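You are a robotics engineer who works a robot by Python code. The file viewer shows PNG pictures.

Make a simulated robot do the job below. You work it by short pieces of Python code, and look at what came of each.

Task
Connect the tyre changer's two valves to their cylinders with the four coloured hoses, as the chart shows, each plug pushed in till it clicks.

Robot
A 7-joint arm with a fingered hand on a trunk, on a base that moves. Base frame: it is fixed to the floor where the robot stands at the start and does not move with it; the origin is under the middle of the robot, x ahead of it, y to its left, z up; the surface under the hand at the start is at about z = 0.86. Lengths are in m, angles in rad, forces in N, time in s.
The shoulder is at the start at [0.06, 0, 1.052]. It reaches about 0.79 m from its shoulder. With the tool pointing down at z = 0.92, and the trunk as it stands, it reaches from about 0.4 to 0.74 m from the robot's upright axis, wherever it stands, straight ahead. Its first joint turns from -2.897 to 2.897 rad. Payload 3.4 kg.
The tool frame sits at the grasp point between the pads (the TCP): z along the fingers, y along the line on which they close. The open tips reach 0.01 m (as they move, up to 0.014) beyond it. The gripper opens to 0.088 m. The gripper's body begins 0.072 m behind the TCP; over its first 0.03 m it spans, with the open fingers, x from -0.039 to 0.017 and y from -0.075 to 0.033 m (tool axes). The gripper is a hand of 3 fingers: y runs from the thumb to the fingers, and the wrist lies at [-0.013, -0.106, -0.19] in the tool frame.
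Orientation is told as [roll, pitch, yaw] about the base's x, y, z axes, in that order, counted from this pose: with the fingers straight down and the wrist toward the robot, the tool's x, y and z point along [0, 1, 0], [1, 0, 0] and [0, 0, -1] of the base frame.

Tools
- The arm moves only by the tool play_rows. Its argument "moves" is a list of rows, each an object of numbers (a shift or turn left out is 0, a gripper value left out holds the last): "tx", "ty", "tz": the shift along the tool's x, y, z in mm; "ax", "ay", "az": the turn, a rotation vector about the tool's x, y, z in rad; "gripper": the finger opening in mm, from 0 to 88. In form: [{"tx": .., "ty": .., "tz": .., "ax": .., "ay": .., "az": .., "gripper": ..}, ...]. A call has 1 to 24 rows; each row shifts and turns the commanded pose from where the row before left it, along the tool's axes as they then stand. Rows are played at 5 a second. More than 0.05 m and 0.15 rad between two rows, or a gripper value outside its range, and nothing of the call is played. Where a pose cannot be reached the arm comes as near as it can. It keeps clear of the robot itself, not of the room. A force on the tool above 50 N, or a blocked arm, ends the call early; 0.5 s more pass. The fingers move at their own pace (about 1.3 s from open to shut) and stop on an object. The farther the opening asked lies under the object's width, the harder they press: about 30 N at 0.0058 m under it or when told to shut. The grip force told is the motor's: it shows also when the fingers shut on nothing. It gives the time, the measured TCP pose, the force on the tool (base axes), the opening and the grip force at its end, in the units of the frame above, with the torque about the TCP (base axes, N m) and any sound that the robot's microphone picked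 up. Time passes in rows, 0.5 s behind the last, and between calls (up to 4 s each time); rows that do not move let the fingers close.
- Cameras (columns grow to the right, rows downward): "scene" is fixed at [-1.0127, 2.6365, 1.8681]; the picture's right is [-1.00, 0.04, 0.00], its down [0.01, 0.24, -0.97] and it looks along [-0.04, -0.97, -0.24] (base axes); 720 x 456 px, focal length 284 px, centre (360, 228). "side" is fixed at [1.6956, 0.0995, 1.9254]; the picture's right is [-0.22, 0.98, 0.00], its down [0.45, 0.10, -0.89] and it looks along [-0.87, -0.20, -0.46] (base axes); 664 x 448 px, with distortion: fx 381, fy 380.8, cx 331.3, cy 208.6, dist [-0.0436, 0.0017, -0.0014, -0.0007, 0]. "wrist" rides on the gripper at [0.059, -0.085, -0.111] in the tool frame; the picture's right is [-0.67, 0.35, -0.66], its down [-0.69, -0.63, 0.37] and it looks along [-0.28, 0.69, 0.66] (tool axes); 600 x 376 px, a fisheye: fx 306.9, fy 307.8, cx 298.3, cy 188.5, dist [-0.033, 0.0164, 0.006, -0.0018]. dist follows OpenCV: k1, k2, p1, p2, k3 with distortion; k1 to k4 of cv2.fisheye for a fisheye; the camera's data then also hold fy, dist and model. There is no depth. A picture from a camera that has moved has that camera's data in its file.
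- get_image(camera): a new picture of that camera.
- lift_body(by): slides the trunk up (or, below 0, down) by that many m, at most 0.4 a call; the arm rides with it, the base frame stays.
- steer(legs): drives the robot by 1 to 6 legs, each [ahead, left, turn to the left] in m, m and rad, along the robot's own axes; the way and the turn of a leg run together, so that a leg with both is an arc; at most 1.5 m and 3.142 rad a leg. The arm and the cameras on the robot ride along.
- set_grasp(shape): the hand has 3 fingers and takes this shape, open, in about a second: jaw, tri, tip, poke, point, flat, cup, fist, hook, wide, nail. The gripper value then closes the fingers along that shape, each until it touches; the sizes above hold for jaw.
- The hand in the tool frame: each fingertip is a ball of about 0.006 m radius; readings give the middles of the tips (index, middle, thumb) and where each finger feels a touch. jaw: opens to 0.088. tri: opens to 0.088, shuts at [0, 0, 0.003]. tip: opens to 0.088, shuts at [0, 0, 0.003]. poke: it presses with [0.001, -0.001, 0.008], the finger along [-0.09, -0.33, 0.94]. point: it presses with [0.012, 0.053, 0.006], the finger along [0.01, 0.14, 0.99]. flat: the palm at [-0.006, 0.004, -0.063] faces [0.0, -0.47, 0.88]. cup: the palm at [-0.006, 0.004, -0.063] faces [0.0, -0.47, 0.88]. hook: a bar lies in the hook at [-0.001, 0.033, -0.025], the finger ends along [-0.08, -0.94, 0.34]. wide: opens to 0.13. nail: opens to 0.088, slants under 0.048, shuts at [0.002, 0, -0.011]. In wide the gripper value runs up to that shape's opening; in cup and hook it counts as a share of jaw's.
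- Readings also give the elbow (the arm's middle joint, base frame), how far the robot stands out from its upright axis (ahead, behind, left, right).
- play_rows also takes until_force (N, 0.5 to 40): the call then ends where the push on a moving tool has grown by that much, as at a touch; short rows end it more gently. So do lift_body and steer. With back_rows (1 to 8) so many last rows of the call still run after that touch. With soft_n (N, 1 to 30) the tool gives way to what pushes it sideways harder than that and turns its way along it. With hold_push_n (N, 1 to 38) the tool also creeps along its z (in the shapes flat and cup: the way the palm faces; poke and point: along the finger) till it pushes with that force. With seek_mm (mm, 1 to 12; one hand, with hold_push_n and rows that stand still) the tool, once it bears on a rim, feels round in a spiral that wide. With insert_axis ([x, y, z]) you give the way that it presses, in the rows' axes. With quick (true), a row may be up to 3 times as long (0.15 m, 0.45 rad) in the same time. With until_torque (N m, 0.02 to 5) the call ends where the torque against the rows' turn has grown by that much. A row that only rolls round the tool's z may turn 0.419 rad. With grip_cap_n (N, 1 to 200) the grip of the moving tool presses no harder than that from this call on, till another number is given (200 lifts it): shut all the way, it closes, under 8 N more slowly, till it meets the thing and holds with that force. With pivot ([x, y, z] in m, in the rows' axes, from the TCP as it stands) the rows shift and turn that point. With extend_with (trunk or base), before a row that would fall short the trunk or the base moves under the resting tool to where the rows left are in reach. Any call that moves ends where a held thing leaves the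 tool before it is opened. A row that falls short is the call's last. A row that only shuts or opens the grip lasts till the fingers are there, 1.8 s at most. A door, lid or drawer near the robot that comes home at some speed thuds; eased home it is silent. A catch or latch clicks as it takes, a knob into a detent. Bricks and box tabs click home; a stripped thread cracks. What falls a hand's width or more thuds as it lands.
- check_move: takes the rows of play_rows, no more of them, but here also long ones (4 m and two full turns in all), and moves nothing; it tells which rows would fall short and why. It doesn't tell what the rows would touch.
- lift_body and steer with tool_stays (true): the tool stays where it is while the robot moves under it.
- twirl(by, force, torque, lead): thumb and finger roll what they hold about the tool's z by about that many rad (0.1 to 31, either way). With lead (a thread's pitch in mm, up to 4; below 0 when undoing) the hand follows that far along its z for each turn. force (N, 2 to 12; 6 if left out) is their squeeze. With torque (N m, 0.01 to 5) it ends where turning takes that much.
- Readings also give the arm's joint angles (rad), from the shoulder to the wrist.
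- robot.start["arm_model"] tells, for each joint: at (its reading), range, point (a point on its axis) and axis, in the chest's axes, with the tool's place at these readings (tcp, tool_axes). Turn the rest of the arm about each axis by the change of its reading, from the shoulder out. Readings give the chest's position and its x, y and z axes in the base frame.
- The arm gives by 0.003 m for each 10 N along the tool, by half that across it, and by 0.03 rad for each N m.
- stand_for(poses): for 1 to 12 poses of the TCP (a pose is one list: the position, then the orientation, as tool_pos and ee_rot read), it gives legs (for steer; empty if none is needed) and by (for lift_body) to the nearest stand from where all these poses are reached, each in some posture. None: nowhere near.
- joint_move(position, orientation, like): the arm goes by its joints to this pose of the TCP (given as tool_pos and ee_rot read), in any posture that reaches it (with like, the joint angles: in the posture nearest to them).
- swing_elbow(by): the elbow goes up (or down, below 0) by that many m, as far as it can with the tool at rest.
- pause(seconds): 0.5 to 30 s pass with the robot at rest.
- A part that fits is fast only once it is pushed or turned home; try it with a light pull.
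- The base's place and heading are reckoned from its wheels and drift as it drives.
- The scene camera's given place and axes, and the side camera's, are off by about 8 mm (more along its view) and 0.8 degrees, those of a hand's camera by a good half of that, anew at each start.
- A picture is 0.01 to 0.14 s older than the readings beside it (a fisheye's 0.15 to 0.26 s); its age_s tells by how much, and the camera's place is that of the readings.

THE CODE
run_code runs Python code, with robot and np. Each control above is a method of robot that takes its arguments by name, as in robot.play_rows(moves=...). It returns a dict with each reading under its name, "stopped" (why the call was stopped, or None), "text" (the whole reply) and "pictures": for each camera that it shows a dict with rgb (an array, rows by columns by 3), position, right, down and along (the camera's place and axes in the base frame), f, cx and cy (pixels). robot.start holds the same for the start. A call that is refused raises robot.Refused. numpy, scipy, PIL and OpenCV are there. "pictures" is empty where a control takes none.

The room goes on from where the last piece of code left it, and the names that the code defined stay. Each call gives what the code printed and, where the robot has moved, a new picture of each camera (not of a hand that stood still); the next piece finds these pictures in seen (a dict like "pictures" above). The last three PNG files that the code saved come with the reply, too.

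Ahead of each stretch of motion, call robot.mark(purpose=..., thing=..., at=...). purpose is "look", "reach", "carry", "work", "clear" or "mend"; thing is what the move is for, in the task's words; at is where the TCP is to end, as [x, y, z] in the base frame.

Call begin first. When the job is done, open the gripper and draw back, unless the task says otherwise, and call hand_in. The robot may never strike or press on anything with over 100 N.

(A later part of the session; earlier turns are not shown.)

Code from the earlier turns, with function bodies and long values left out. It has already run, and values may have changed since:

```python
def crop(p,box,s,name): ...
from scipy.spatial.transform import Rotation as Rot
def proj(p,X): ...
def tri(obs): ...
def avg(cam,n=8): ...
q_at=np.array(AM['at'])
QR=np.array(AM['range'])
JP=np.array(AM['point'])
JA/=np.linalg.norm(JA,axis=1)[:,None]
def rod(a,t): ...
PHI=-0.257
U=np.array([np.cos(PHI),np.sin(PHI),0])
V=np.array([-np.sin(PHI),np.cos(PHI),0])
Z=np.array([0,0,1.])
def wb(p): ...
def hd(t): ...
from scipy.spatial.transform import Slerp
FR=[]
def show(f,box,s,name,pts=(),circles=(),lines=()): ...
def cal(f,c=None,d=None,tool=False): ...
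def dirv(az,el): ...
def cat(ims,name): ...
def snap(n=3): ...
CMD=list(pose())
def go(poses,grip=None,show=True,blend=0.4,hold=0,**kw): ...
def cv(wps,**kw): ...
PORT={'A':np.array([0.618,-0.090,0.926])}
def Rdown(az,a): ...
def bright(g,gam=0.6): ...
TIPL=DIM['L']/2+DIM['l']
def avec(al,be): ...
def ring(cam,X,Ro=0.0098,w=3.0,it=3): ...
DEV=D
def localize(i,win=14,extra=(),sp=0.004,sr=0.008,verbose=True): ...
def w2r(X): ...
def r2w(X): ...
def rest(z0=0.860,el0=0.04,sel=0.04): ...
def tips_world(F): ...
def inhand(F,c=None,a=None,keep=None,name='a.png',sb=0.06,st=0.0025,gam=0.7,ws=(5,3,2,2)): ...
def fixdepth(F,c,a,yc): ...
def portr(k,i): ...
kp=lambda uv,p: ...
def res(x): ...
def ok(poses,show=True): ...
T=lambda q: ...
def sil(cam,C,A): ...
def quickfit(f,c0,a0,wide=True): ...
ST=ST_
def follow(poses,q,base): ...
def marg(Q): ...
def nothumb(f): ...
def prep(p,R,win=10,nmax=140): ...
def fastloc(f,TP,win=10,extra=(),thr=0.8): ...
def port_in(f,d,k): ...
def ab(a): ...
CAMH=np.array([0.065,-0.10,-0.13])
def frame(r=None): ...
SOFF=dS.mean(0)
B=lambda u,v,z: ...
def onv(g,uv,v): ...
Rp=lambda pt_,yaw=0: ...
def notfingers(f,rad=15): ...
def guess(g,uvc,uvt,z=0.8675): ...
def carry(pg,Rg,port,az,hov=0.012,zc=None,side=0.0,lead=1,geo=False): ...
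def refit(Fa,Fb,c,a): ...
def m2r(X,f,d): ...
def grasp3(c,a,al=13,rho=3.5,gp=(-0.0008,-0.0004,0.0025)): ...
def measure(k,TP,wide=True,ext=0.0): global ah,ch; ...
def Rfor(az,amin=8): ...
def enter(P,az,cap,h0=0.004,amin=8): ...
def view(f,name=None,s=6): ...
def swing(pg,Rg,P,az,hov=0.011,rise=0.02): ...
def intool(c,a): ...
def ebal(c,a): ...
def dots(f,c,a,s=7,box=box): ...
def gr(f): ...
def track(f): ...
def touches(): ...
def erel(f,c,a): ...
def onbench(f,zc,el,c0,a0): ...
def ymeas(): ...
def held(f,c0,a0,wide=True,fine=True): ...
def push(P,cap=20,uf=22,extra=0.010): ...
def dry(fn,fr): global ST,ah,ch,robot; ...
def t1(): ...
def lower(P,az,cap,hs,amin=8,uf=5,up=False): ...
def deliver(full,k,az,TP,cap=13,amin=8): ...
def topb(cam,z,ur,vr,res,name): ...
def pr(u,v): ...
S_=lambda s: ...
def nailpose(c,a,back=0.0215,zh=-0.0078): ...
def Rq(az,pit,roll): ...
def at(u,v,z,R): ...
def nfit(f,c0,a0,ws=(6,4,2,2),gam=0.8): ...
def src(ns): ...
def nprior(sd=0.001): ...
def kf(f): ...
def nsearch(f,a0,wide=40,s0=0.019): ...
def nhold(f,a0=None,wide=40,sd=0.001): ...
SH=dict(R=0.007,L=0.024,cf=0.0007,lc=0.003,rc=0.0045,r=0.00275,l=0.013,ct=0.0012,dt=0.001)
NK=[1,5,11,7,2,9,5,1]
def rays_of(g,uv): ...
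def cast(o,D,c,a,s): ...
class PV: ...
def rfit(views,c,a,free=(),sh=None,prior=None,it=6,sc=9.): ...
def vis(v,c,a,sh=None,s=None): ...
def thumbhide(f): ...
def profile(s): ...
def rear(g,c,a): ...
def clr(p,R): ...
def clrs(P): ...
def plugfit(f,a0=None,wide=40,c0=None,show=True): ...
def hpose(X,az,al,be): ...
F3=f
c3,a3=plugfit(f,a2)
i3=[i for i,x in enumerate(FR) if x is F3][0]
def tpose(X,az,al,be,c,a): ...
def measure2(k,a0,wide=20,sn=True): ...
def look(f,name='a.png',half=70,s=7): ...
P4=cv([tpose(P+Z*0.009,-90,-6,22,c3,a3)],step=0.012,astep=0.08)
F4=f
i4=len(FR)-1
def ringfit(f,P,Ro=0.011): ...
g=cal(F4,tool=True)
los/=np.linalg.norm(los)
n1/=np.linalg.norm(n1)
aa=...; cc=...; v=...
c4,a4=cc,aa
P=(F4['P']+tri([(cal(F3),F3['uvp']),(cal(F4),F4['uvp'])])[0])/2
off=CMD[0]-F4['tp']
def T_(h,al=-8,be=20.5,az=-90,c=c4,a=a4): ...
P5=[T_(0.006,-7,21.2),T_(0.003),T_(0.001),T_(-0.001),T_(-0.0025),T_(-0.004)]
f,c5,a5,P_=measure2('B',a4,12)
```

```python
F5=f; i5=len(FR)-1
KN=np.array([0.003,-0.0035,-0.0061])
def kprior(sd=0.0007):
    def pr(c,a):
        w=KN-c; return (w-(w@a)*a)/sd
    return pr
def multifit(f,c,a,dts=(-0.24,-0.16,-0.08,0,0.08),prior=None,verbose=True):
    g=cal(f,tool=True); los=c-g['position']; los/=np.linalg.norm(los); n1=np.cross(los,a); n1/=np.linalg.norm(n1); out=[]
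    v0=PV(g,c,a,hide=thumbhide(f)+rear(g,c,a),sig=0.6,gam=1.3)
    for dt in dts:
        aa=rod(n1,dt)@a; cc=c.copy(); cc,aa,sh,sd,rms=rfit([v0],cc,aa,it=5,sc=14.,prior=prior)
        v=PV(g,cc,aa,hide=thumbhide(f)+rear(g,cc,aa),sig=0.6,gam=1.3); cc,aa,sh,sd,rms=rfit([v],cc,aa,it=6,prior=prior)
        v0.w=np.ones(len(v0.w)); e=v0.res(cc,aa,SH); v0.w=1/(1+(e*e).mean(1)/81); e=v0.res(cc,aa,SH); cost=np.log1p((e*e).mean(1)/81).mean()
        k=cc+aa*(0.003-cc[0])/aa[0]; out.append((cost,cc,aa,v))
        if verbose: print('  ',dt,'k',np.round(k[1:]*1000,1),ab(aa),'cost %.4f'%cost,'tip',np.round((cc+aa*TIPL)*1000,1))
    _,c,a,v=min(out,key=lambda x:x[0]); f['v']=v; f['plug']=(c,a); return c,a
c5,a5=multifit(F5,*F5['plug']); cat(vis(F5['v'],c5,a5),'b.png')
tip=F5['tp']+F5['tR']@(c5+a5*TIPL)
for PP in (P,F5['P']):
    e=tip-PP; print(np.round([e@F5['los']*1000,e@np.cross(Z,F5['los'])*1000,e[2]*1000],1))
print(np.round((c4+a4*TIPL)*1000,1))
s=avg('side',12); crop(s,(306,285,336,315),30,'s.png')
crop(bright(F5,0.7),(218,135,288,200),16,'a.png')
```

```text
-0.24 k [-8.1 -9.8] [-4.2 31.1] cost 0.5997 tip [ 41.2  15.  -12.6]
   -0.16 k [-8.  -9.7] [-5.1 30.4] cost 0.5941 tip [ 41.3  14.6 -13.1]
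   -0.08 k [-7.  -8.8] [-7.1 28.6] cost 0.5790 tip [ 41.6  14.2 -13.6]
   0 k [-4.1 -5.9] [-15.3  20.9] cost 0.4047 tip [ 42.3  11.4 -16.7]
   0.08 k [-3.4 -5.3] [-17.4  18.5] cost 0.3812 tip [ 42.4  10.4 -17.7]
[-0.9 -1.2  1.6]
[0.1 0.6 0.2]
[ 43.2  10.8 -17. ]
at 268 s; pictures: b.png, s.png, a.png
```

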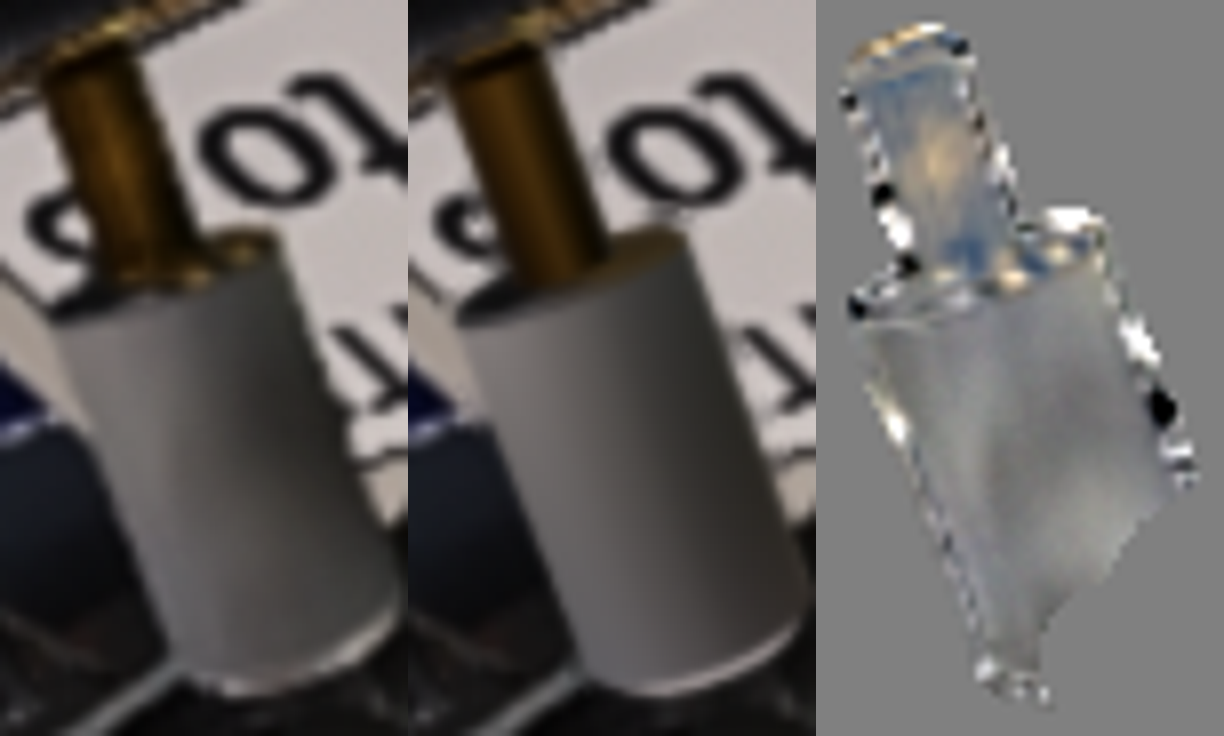

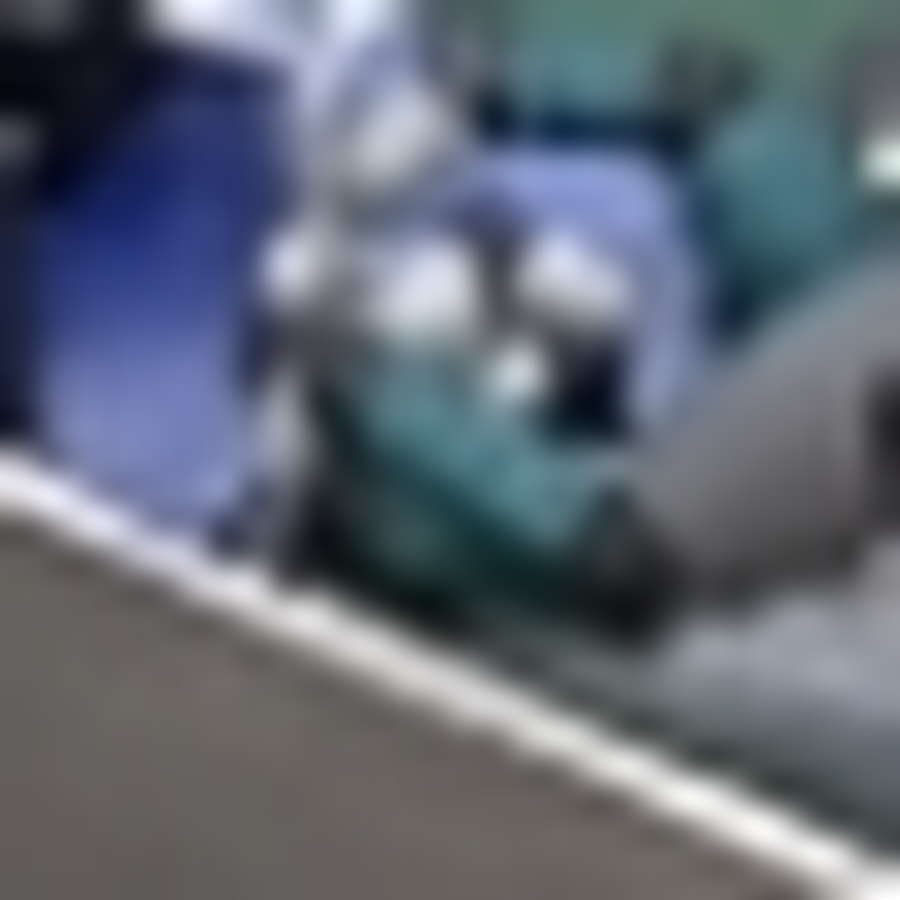

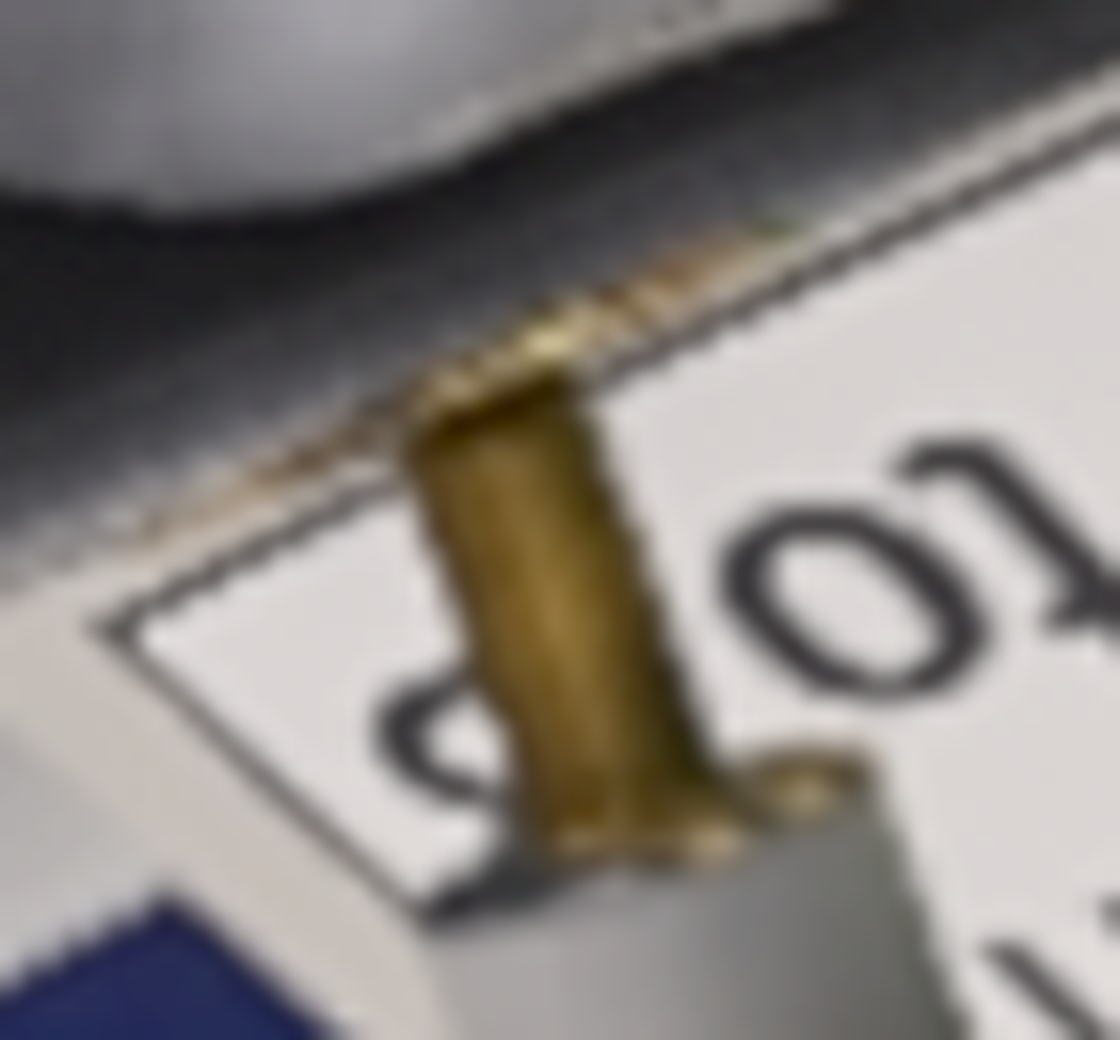

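```python
A=F5['tR']@a5; h=A*[1,1,0]*0.043; print(np.round(wb(A),3),np.round(h*1000,1),np.round(wb(F5['los']),2))
p,R=CMD; ac=np.cross(Z,F5['los'])
P6=[(p+h*t+ac*w*1e-3-Z*dz*1e-3,R) for t,w,dz in ((0.1,-1.0,0.8),(0.35,-2.0,1.2),(0.6,0,1.3),(0.85,1.0,1.4),(1.0,-0.6,1.6))]
print([clr(*w) for w in P6])
r=go(P6,until_force=7,hold=2)
def measure3(k,c,a,dts=(-0.1,0,0.1)):
    f=snap(); i=len(FR)-1
    c,a=multifit(f,c,a,dts); d=localize(i,verbose=False); P=port_in(f,d,k); g=cal(f)
    tip=f['tp']+f['tR']@(c+a*TIPL); los=(P-g['position'])*[1,1,0]; los/=np.linalg.norm(los); e=tip-P
    print('dev',np.round(d*1000,1),'tip-port: along sight %.1f across %.1f up %.1f'%(e@los*1000,e@np.cross(Z,los)*1000,e[2]*1000),'axis',np.round(wb(f['tR']@a),3))
    f['P']=P; f['los']=los; return f,c,a,P
f=snap(); c,a=nsearch(f,a5,15)
f,c6,a6,P_=measure3('B',c,a,(-0.1,0,0.1,0.2)); F6=f; cat(vis(f['v'],c6,a6),'b.png'); crop(bright(f,0.7),(213,130,293,205),14,'a.png')
```

```text
[-0.024  0.153 -0.988] [ 0.7  6.6 -0. ] [ 0.68 -0.74 -0.  ]
[(6, 'cam', 'v12'), (6, 'cam', 'v12'), (6, 'cam', 'v12'), (6, 'cam', 'v12'), (6, 'cam', 'v12')]
time_s: 269.3
contact_force: [1.2, 0.0, 1.2]
mean force: [0.8, 0.09, 1.14]
moment: [0.02, -0.03, 0.02]
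finger_gap: 0.0
grasp_force: 7.8
fingertips: [[0.0047, 0.0052, -0.0091], [-0.0071, -0.0017, -0.0493], [0.0028, -0.0095, -0.0104]]
touch: [[0.008, 0.0047, -0.0076], -, -]
joint angles: [2.286, -1.234, 2.251, 1.243, -0.871, 0.885, 0.161]
elbow: [0.2728, 0.0749, 1.119]
at [ 0.5943 -0.2135  0.971 ] off mm [ 1.   1.5 -0.6] rot [-0.001 -0.001  0.003]
search [-17.4   7.5  19.5  -0.5   1.5] 31.8
   -0.1 k [-2.  -2.5] [-17.3  12.2] cost 0.4957 tip [ 45.2   7.5 -15.6]
   0 k [-1.1 -1.6] [-19.1  10.2] cost 0.5070 tip [ 45.    6.9 -16.1]
   0.1 k [0.7 0.4] [-24.2   4.8] cost 0.5560 tip [ 44.5   4.5 -18.2]
   0.2 k [2.2 1.7] [-33.8  -6.7] cost 0.5975 tip [ 43.5  -3.5 -25.4]
dev [-0.5  0.9 -0.3  0.   1.1  4.1] tip-port: along sight -7.2 across 0.2 up -2.6 axis [-0.133  0.163 -0.978]
at 271 s; pictures: scene, wrist, side, b.png, a.png
```

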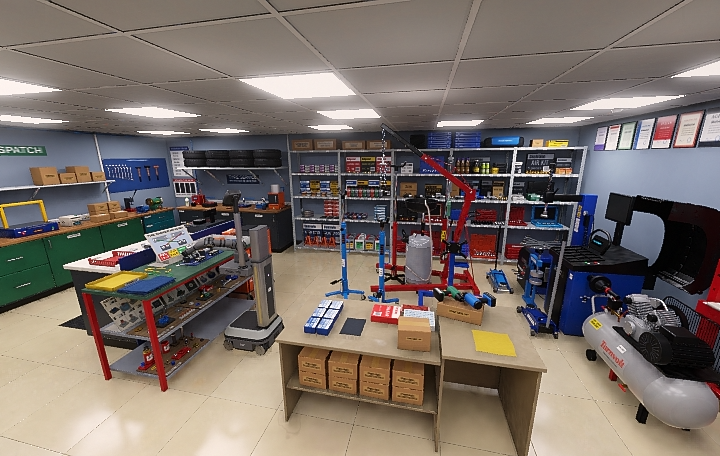

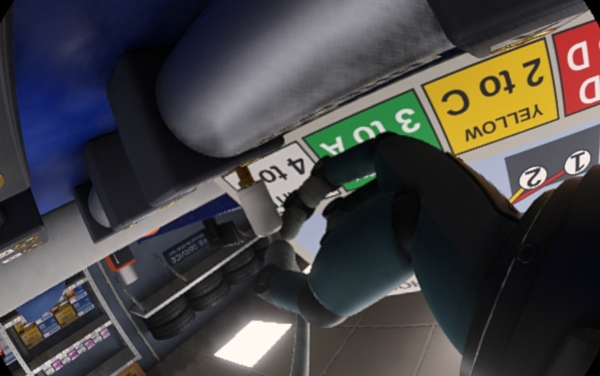

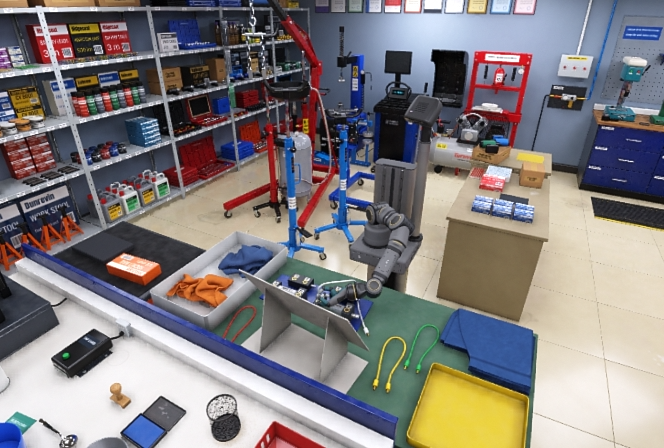

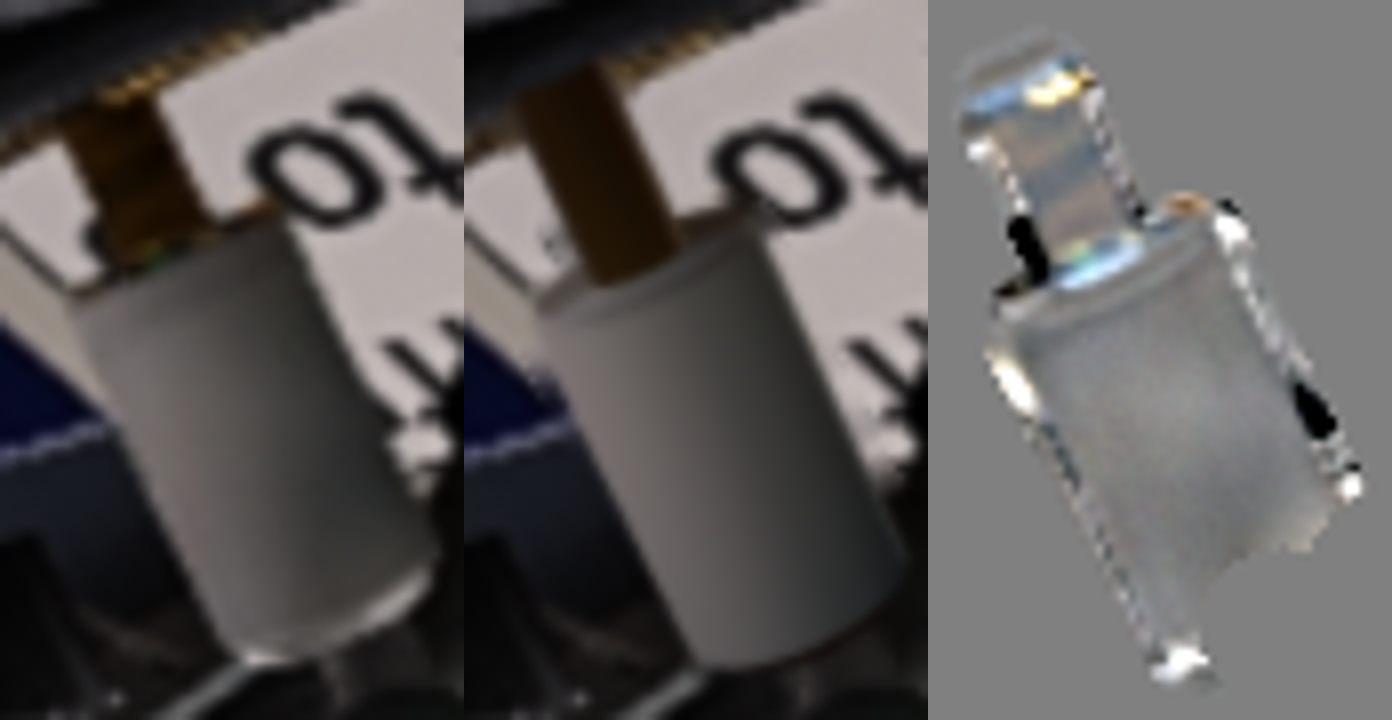

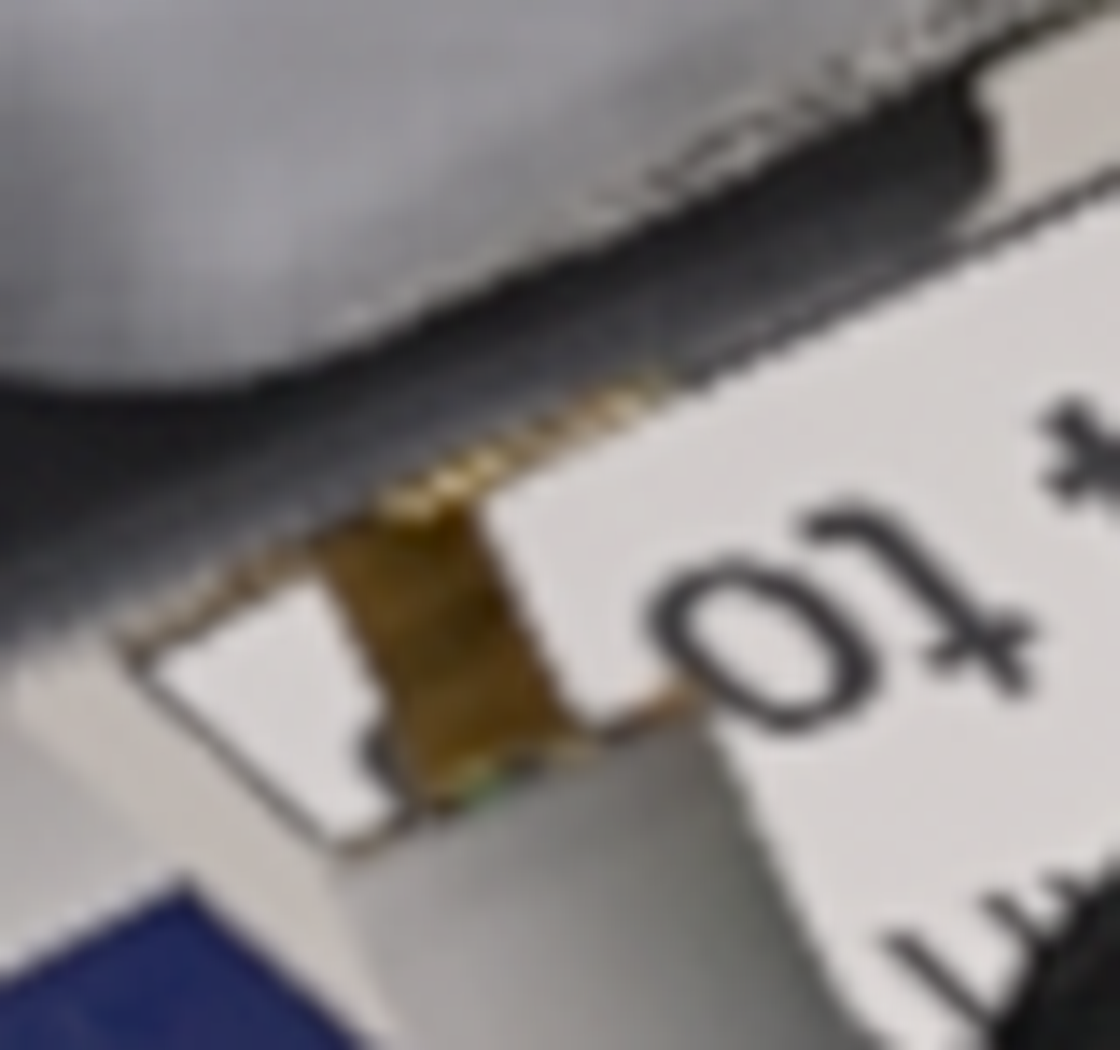

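```python
def infit(f,P,depth=0.004):
    """plug whose pin stands in the port: pose in the tool frame"""
    g=cal(f,tool=True); Pt=f['tR'].T@(P-f['tp']); a=f['tR'].T@(-Z); best=None
    def pr(c,a):
        w=Pt-c; return np.r_[(w-(w@a)*a)/0.0006]
    for dp in (depth-0.002,depth,depth+0.002):
        aa=a.copy(); c=Pt+a*(dp-TIPL)
        for k in range(3):
            hid=thumbhide(f)+rear(g,c,aa)+[(proj(g,Pt+a*t),10) for t in (0.002,0.005,0.008,0.011,0.014)]
            v=PV(g,c,aa,hide=hid,sig=0.6,gam=1.3); c,aa,sh,sd,rms=rfit([v],c,aa,it=5,prior=pr,sc=14. if k==0 else 9.)
        e=v.res(c,aa,SH); cost=np.log1p((e*e).mean(1)/81).mean()
        if best is None or cost<best[0]: best=(cost,c,aa,v)
    cost,c,a,v=best; k=c+a*(0.003-c[0])/a[0]; w=Pt-c
    print('in port: depth %.1f'%((TIPL-w@a)*1000),'k',np.round(k[1:]*1000,1),ab(a),'axis',np.round(f['tR']@a,3),'miss',np.round((w-(w@a)*a)*1000,1),'cost %.3f'%cost); f['v']=v; f['plug']=(c,a); return c,a
c6,a6=infit(F6,F6['P']); cat(vis(F6['v'],c6,a6),'b.png')
print('nails-port',np.round((F6['tp']+F6['tR']@KN-F6['P'])*1000,1))
```

```text
in port: depth 3.6 k [-4.2 -4.7] [-8.4 20.8] axis [ 0.007  0.003 -1.   ] miss [-0.   0.3  0.7] cost 0.339
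nails-port [ 0.5  1.8 41.6]
at 271 s; pictures: b.png
```

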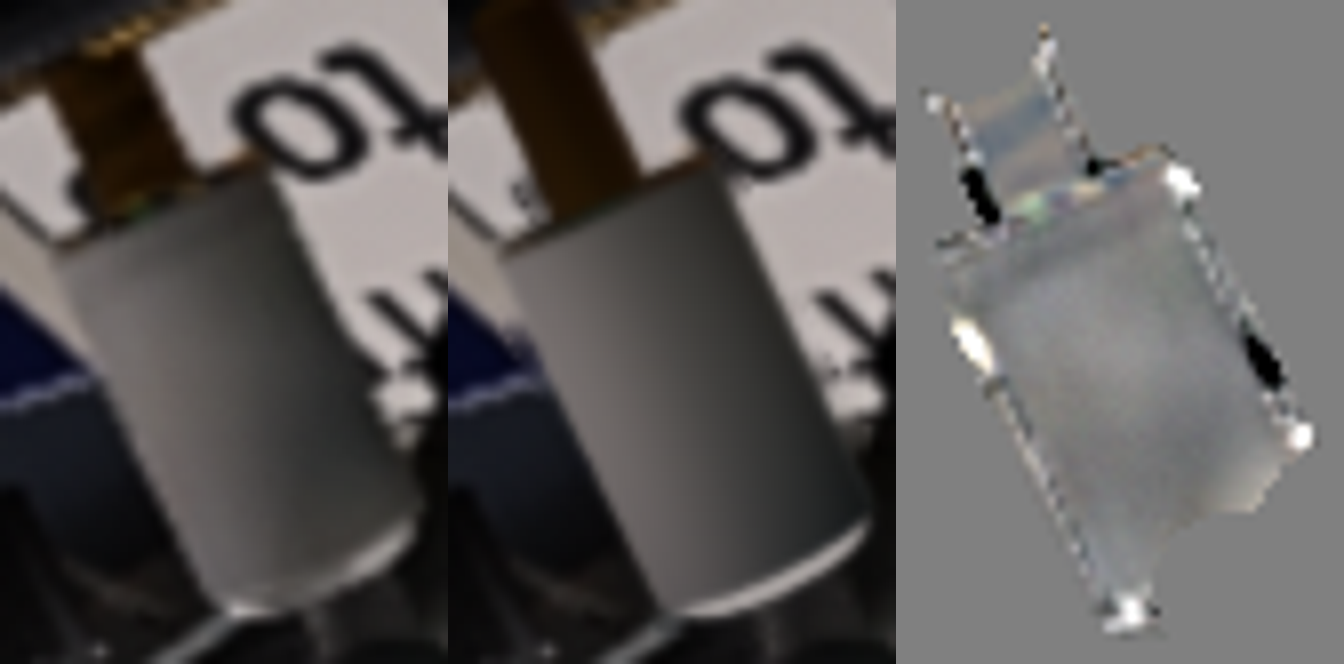

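```python
p,R=CMD; N0=p+R@KN
def npose(N,az,al,be):
    R=Rdown(PHI+np.radians(az),avec(al,be)); return N-R@KN,R
sh_=np.array([0,-0.0012,0])
P7=[npose(N0+sh_*min(1,2*t)-Z*dz*1e-3,-90,-8+10*min(t,1),20.5) for t,dz in ((0.2,1.5),(0.4,3.5),(0.6,5.5),(0.8,7.5),(1.0,9.5),(1.1,11),(1.2,12.5),(1.3,14))]
print([clr(*w) for w in P7])
r=go(P7,until_force=15)
f=snap(); F7=f; i=len(FR)-1; d=localize(i); f['P']=port_in(f,d,'B'); c7,a7=infit(f,f['P'],0.011)
crop(bright(f,0.7),(200,150,320,280),8,'a.png'); cat(vis(f['v'],c7,a7),'b.png')
```

```text
[(8, 'cam', 'v12'), (10, 'cam', 'v12'), (11, 'cam', 'v12'), (13, 'fing', 'cAB'), (12, 'fing', 'cAB'), (11, 'fing', 'cAB'), (9, 'fing', 'cAB'), (8, 'fing', 'cAB')]
time_s: 273.2
contact_force: [2.5, -0.2, 9.8]
moment: [0.0, -0.09, -0.02]
finger_gap: 0.0
grasp_force: 7.6
fingertips: [[0.0047, 0.0052, -0.0091], [-0.0071, -0.0017, -0.0493], [0.0034, -0.0095, -0.0116]]
touch: [[0.0077, 0.0037, -0.0071], -, -]
joint angles: [2.293, -1.175, 2.253, 1.272, -0.761, 0.799, 0.145]
elbow: [0.2747, 0.0712, 1.1349]
heard: snap
at [ 0.5952 -0.2166  0.9602] off mm [ 1.6 -0.7  3.8] rot [ 0.    -0.005 -0.   ]
localized 160 inl 148 med px 0.31 dev [-1.6  1.6  0.  -1.1  2.   7. ] sd [0.3 0.4 0.2 0.8 1.1 2. ] extra []
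in port: depth 11.4 k [-4.4 -5.4] [-0.5 20. ] axis [ 0.007  0.041 -0.999] miss [-0.2  0.6  0.5] cost 0.341
at 273 s; pictures: scene, wrist, side, a.png, b.png
```

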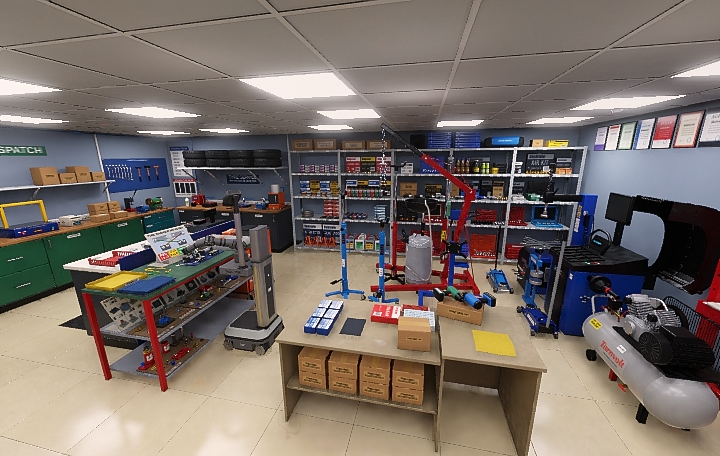

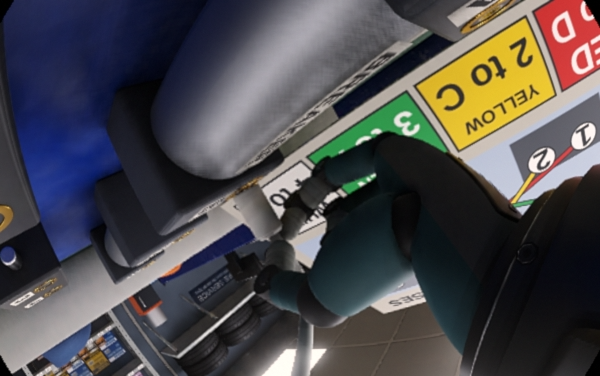

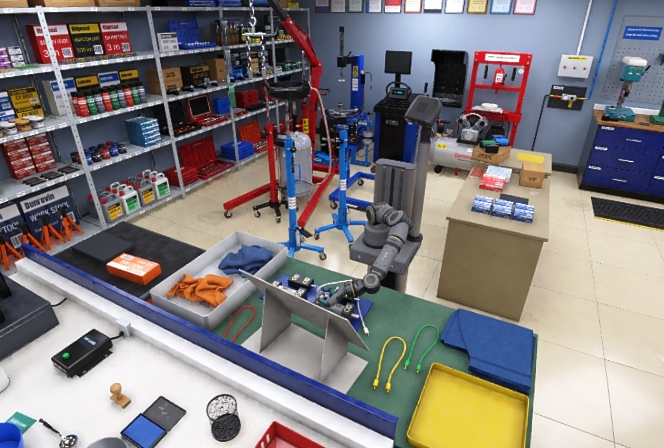

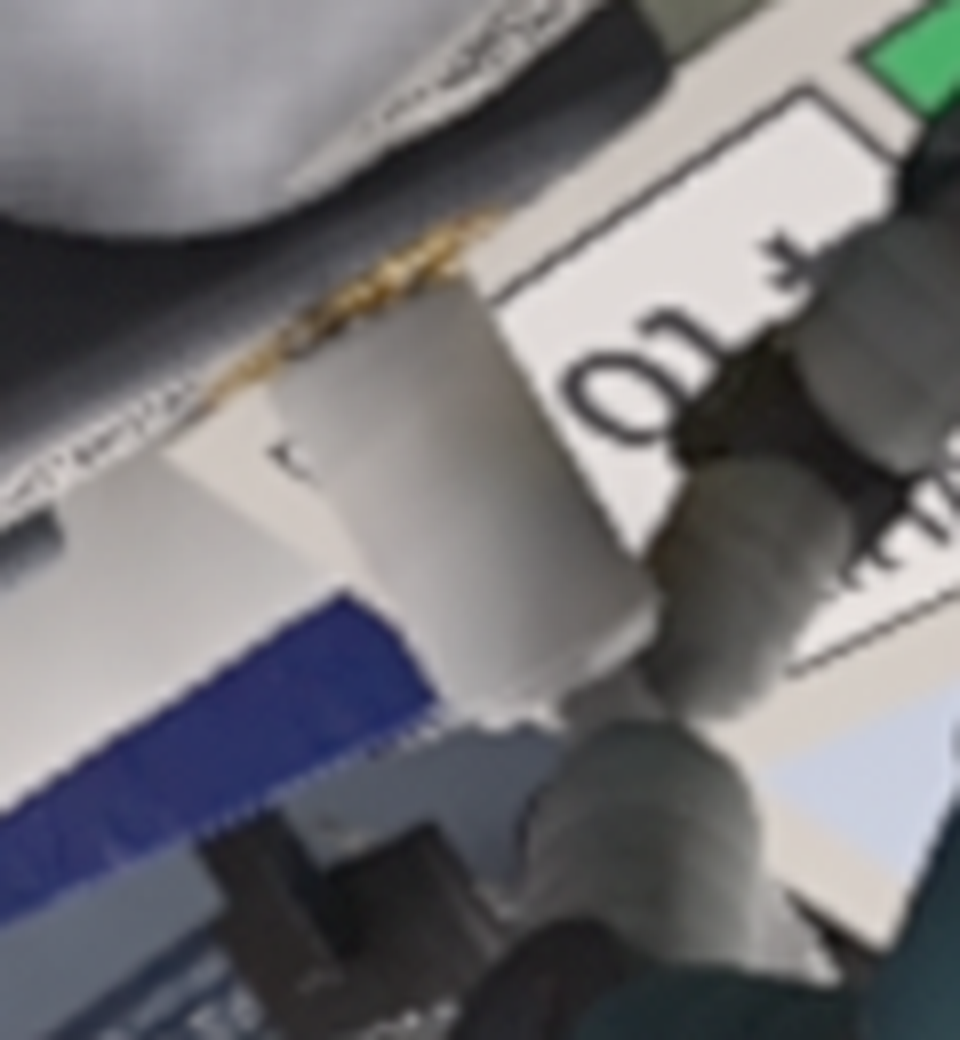

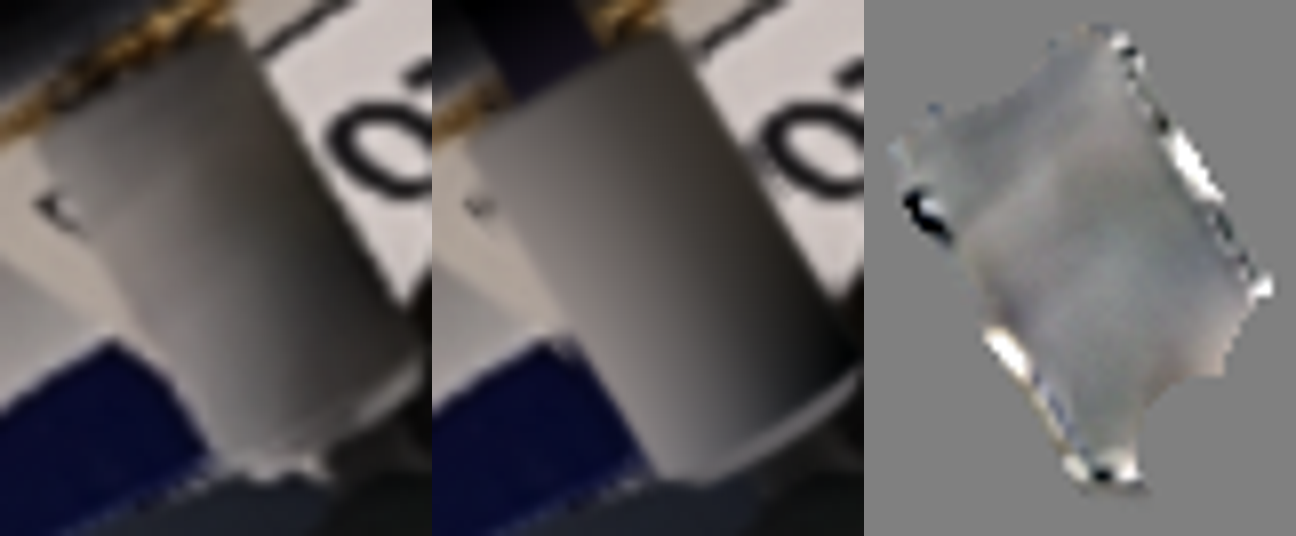

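```python
p,R=CMD
robot.mark(purpose='work',thing='light pull on the white plug in port B',at=[float(x) for x in p+Z*0.007])
r=go([(p+Z*0.0035,R),(p+Z*0.0055,R),(p+Z*0.007,R)],hold=2)
f=snap(); F8=f; i=len(FR)-1; d=localize(i); f['P']=port_in(f,d,'B'); c8,a8=infit(f,f['P'],0.011)
crop(bright(f,0.7),(200,150,320,280),8,'a.png')
print(np.round(QR,2)); print(np.round(q_at,2)); print(np.round(JP,3)); print(np.round(JA,2))
```

```text
time_s: 274.3
contact_force: [0.3, -0.8, -1.7]
mean force: [0.69, 0.0, -1.45]
moment: [-0.02, -0.06, 0.0]
finger_gap: 0.0
grasp_force: 8.0
fingertips: [[0.005, 0.0061, -0.0078], [-0.0071, -0.0017, -0.0493], [0.0033, -0.0093, -0.0114]]
touch: [[0.0106, 0.0046, -0.0072], -, -]
joint angles: [2.286, -1.166, 2.248, 1.283, -0.759, 0.798, 0.14]
elbow: [0.2701, 0.0774, 1.1314]
at [ 0.5926 -0.2154  0.9623] off mm [-1.   0.5 -1.1] rot [-0.001 -0.002  0.002]
localized 166 inl 153 med px 0.3 dev [ 0.3  0.8 -1.   2.   1.9  5. ] sd [0.3 0.4 0.2 0.8 1.1 2. ] extra []
in port: depth 10.4 k [-1.2 -2.7] [-5.1 15.9] axis [-0.045  0.133 -0.99 ] miss [-0.2  0.9  0.7] cost 0.430
[[-2.86  2.86]
 [-1.47  2.06]
 [-2.57  2.57]
 [ 0.03  2.57]
 [-2.86  2.86]
 [-2.01  2.01]
 [-3.    3.  ]]
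[ 1.53 -0.7   1.65  1.39  0.55  1.03  0.26]
[[ 0.06  -0.001 -0.153]
 [ 0.06  -0.001  0.   ]
 [ 0.058  0.049  0.06 ]
 [ 0.087  0.17   0.198]
 [ 0.177  0.213  0.232]
 [ 0.382  0.259  0.251]
 [ 0.424  0.259  0.195]]
[[-0.    0.   -1.  ]
 [ 1.    0.04 -0.  ]
 [-0.03  0.64  0.76]
 [-0.11  0.76 -0.64]
 [ 0.97  0.22  0.09]
 [-0.2   0.97 -0.15]
 [ 0.6   0.   -0.8 ]]
at 274 s; pictures: scene, wrist, side, a.png
```

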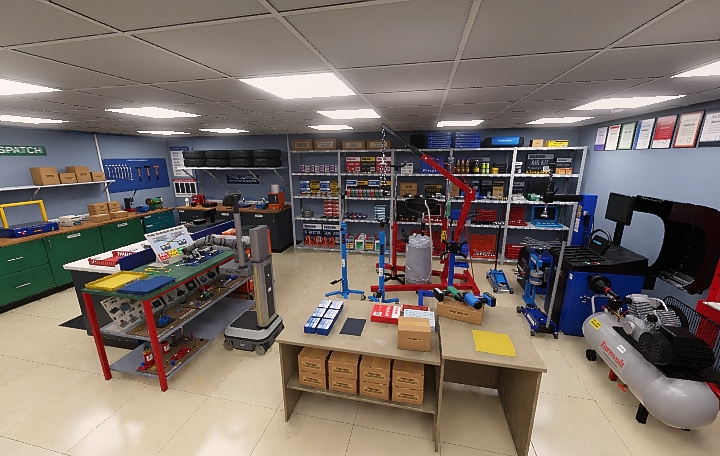

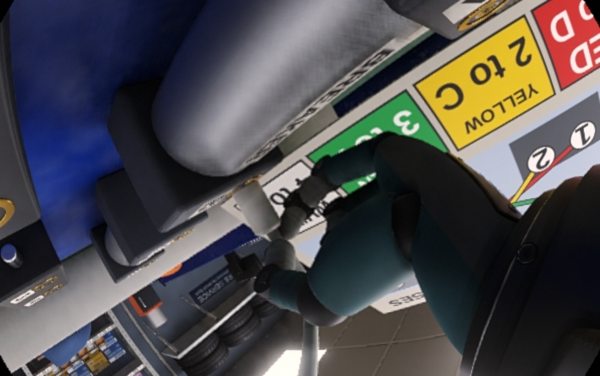

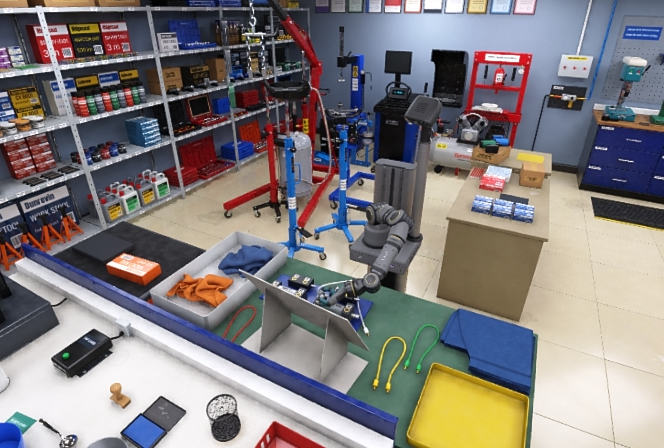

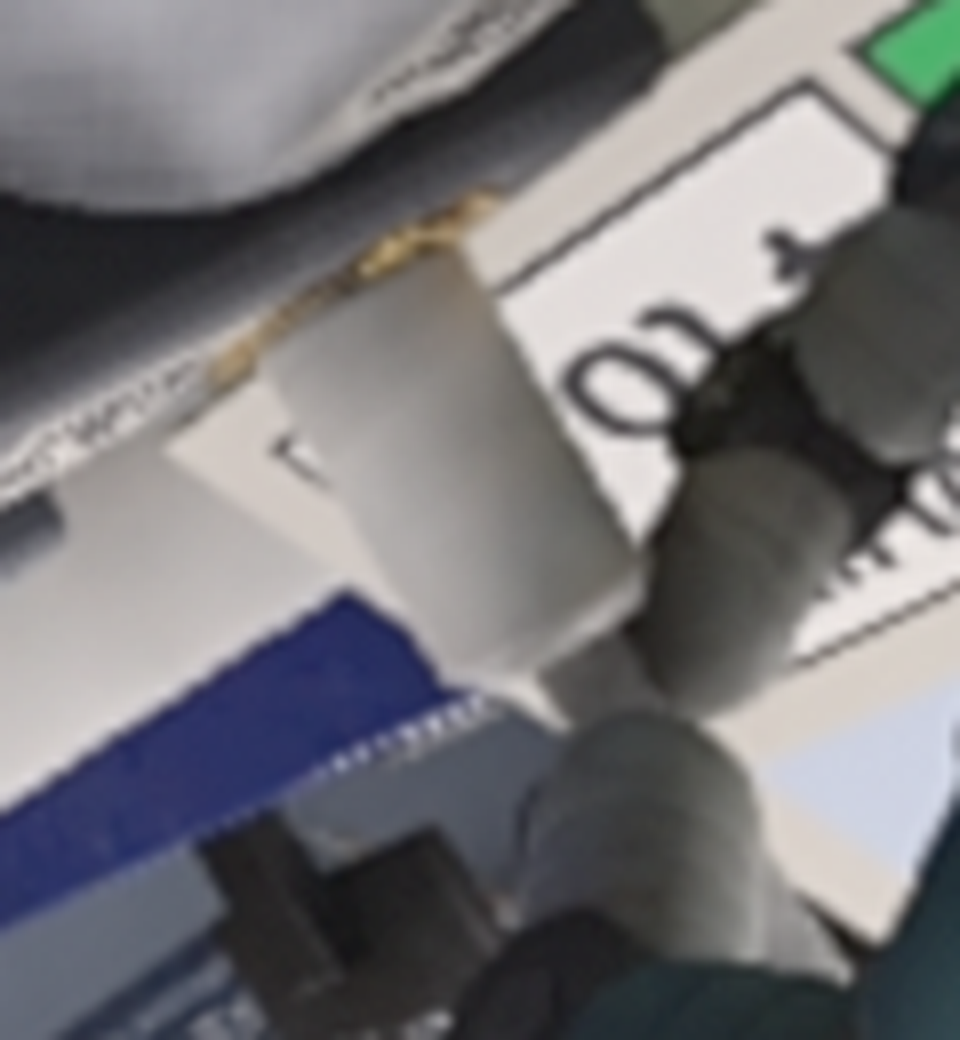

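```python
s=avg('side',8)
def sidecal(s):
    g=dict(s); g['cx']=s['cx']+SOFF[0]; g['cy']=s['cy']+SOFF[1]; return g
g=sidecal(s); print([np.round(proj(g,PORT[k]),1) for k in 'A1'])
topb(g,0.867,(0.40,0.85),(-0.05,0.42),0.0005,'a.png')
```

```text
[array([346.8, 309.4]), array([348.1, 294.5])]
at 274 s; pictures: a.png
```

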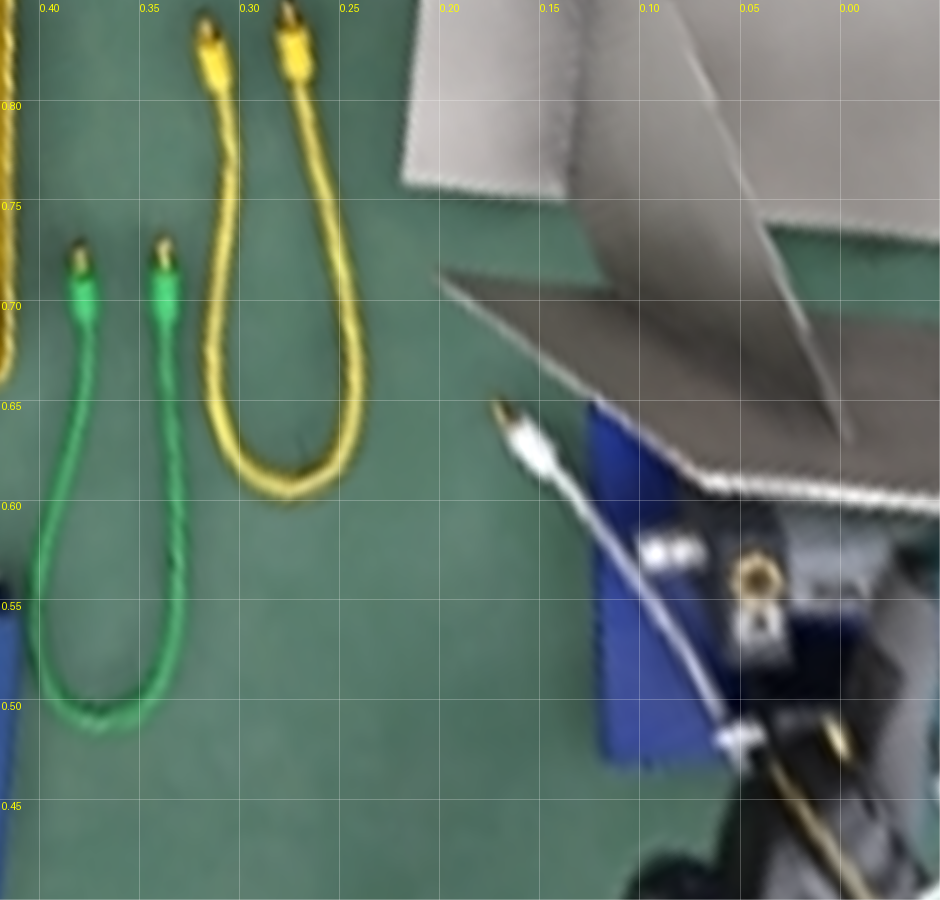

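```python
p,R=CMD
def rolled(p,R,deg,piv=np.array([0.0022,0.0002,-0.0078])):
    R2=R@rod(np.array([1.,0,0]),-np.radians(deg)); return p+R@piv-R2@piv,R2
cw=B(0.626,0.154,0.8672); aw=dirv(PHI+np.radians(38),0.0)
G=rolled(*nailpose(cw,aw),12)
zt=R[:,2]*[1,1,0]; zt/=np.linalg.norm(zt)
Rm=Rot.from_matrix([R,G[1]]); sl=Slerp([0,1],Rm)
W=[(p-zt*0.025+Z*0.012+U*0.004,R),(B(0.635,0.02,1.01),sl(0.15).as_matrix()),(B(0.625,0.11,1.0),sl(0.62).as_matrix()),(G[0]+Z*0.045+V*0.006,G[1])]
PP=[(p,R),(p,R)]+cv(W,step=0.03,astep=0.13); print(len(PP),ok(PP),[clr(*w)[0] for w in PP])
robot.mark(purpose='clear',thing='white hose plug in port B',at=[float(x) for x in W[0][0]])
gr=[26,26]+[26]*(len(PP)-2)
r=go(PP[:6],grip=gr[:6],show=False,blend=0,until_force=10) if False else None
```

```text
would fall short: row 12 (row 12: the arm is stretched; short by 0.012 m and 0.122 rad; another posture of the arm reaches the last pose; with extend_with the robot looks for a place from which the rows are in reach)
19 False [14, 14, 20, 38, 61, 74, 79, 81, 82, 84, 87, 90, 93, 92, 86, 73, 57, 42, 36]
at 274 s; pictures: scene, wrist, side
```

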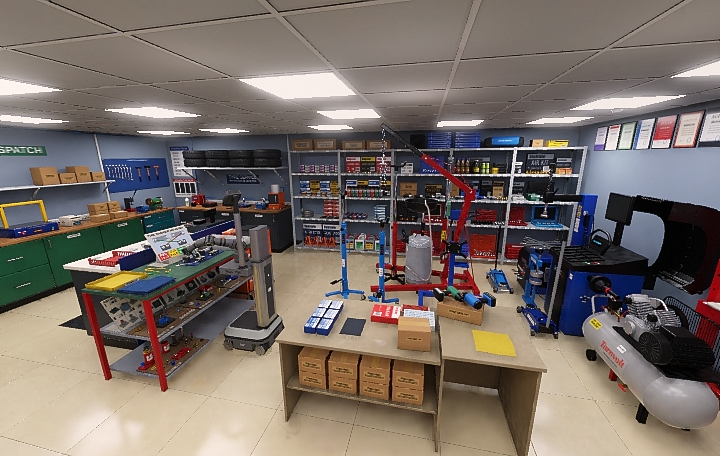

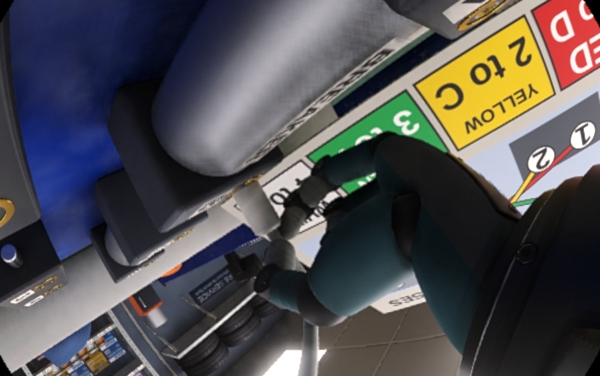

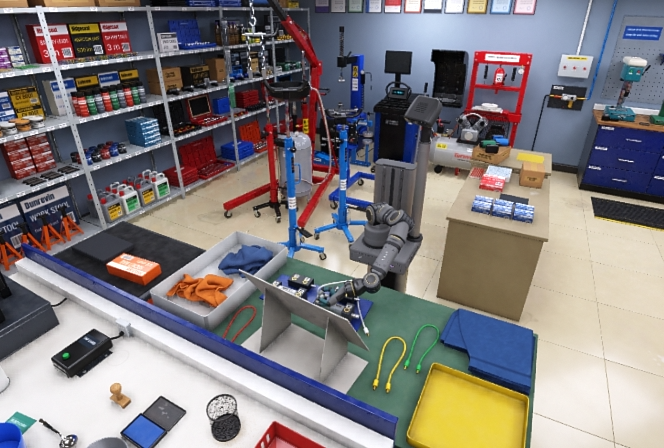

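```python
WR=np.array([-0.013,-0.106,-0.19])
def shoulder():
    x,y,h=ST['robot x, y, heading']; return np.array([x+0.06*np.cos(h),y+0.06*np.sin(h),ST['chest position'][2]])
def wd(P): return [int(np.linalg.norm(p_+R_@WR-shoulder())*1000) for p_,R_ in P]
print(wd(PP))
Ra=Rq(12,62,72); Rb_=Rq(28,22,42)
W=[(p-zt*0.025+Z*0.012+U*0.003,R),(B(0.628,0.01,1.02),Ra),(B(0.612,0.085,1.0),Rb_),(G[0]+Z*0.045+V*0.006,G[1])]
PP=[(p,R),(p,R)]+cv(W,step=0.03,astep=0.13); good=ok(PP); print(len(PP),good,[clr(*w)[0] for w in PP],wd(PP))
print([np.round(wb(r2w(p_+R_@CAMH)),3).tolist() for p_,R_ in PP[1::2]])
```

```text
[500, 500, 506, 519, 534, 547, 557, 565, 571, 575, 578, 578, 576, 572, 565, 556, 545, 534, 528]
22 True [14, 14, 20, 33, 40, 37, 34, 32, 33, 38, 53, 70, 69, 68, 67, 69, 71, 70, 68, 55, 40, 36] [500, 500, 505, 511, 513, 516, 519, 523, 529, 536, 542, 547, 551, 553, 555, 556, 554, 550, 545, 539, 532, 528]
[[0.511, 0.074, 0.941], [0.517, 0.106, 0.952], [0.532, 0.126, 0.947], [0.553, 0.14, 0.943], [0.576, 0.156, 0.937], [0.589, 0.19, 0.956], [0.596, 0.226, 0.978], [0.598, 0.256, 0.999], [0.592, 0.275, 1.02], [0.586, 0.283, 1.021], [0.582, 0.283, 1.011]]
at 274 s; pictures: scene, wrist, side
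```

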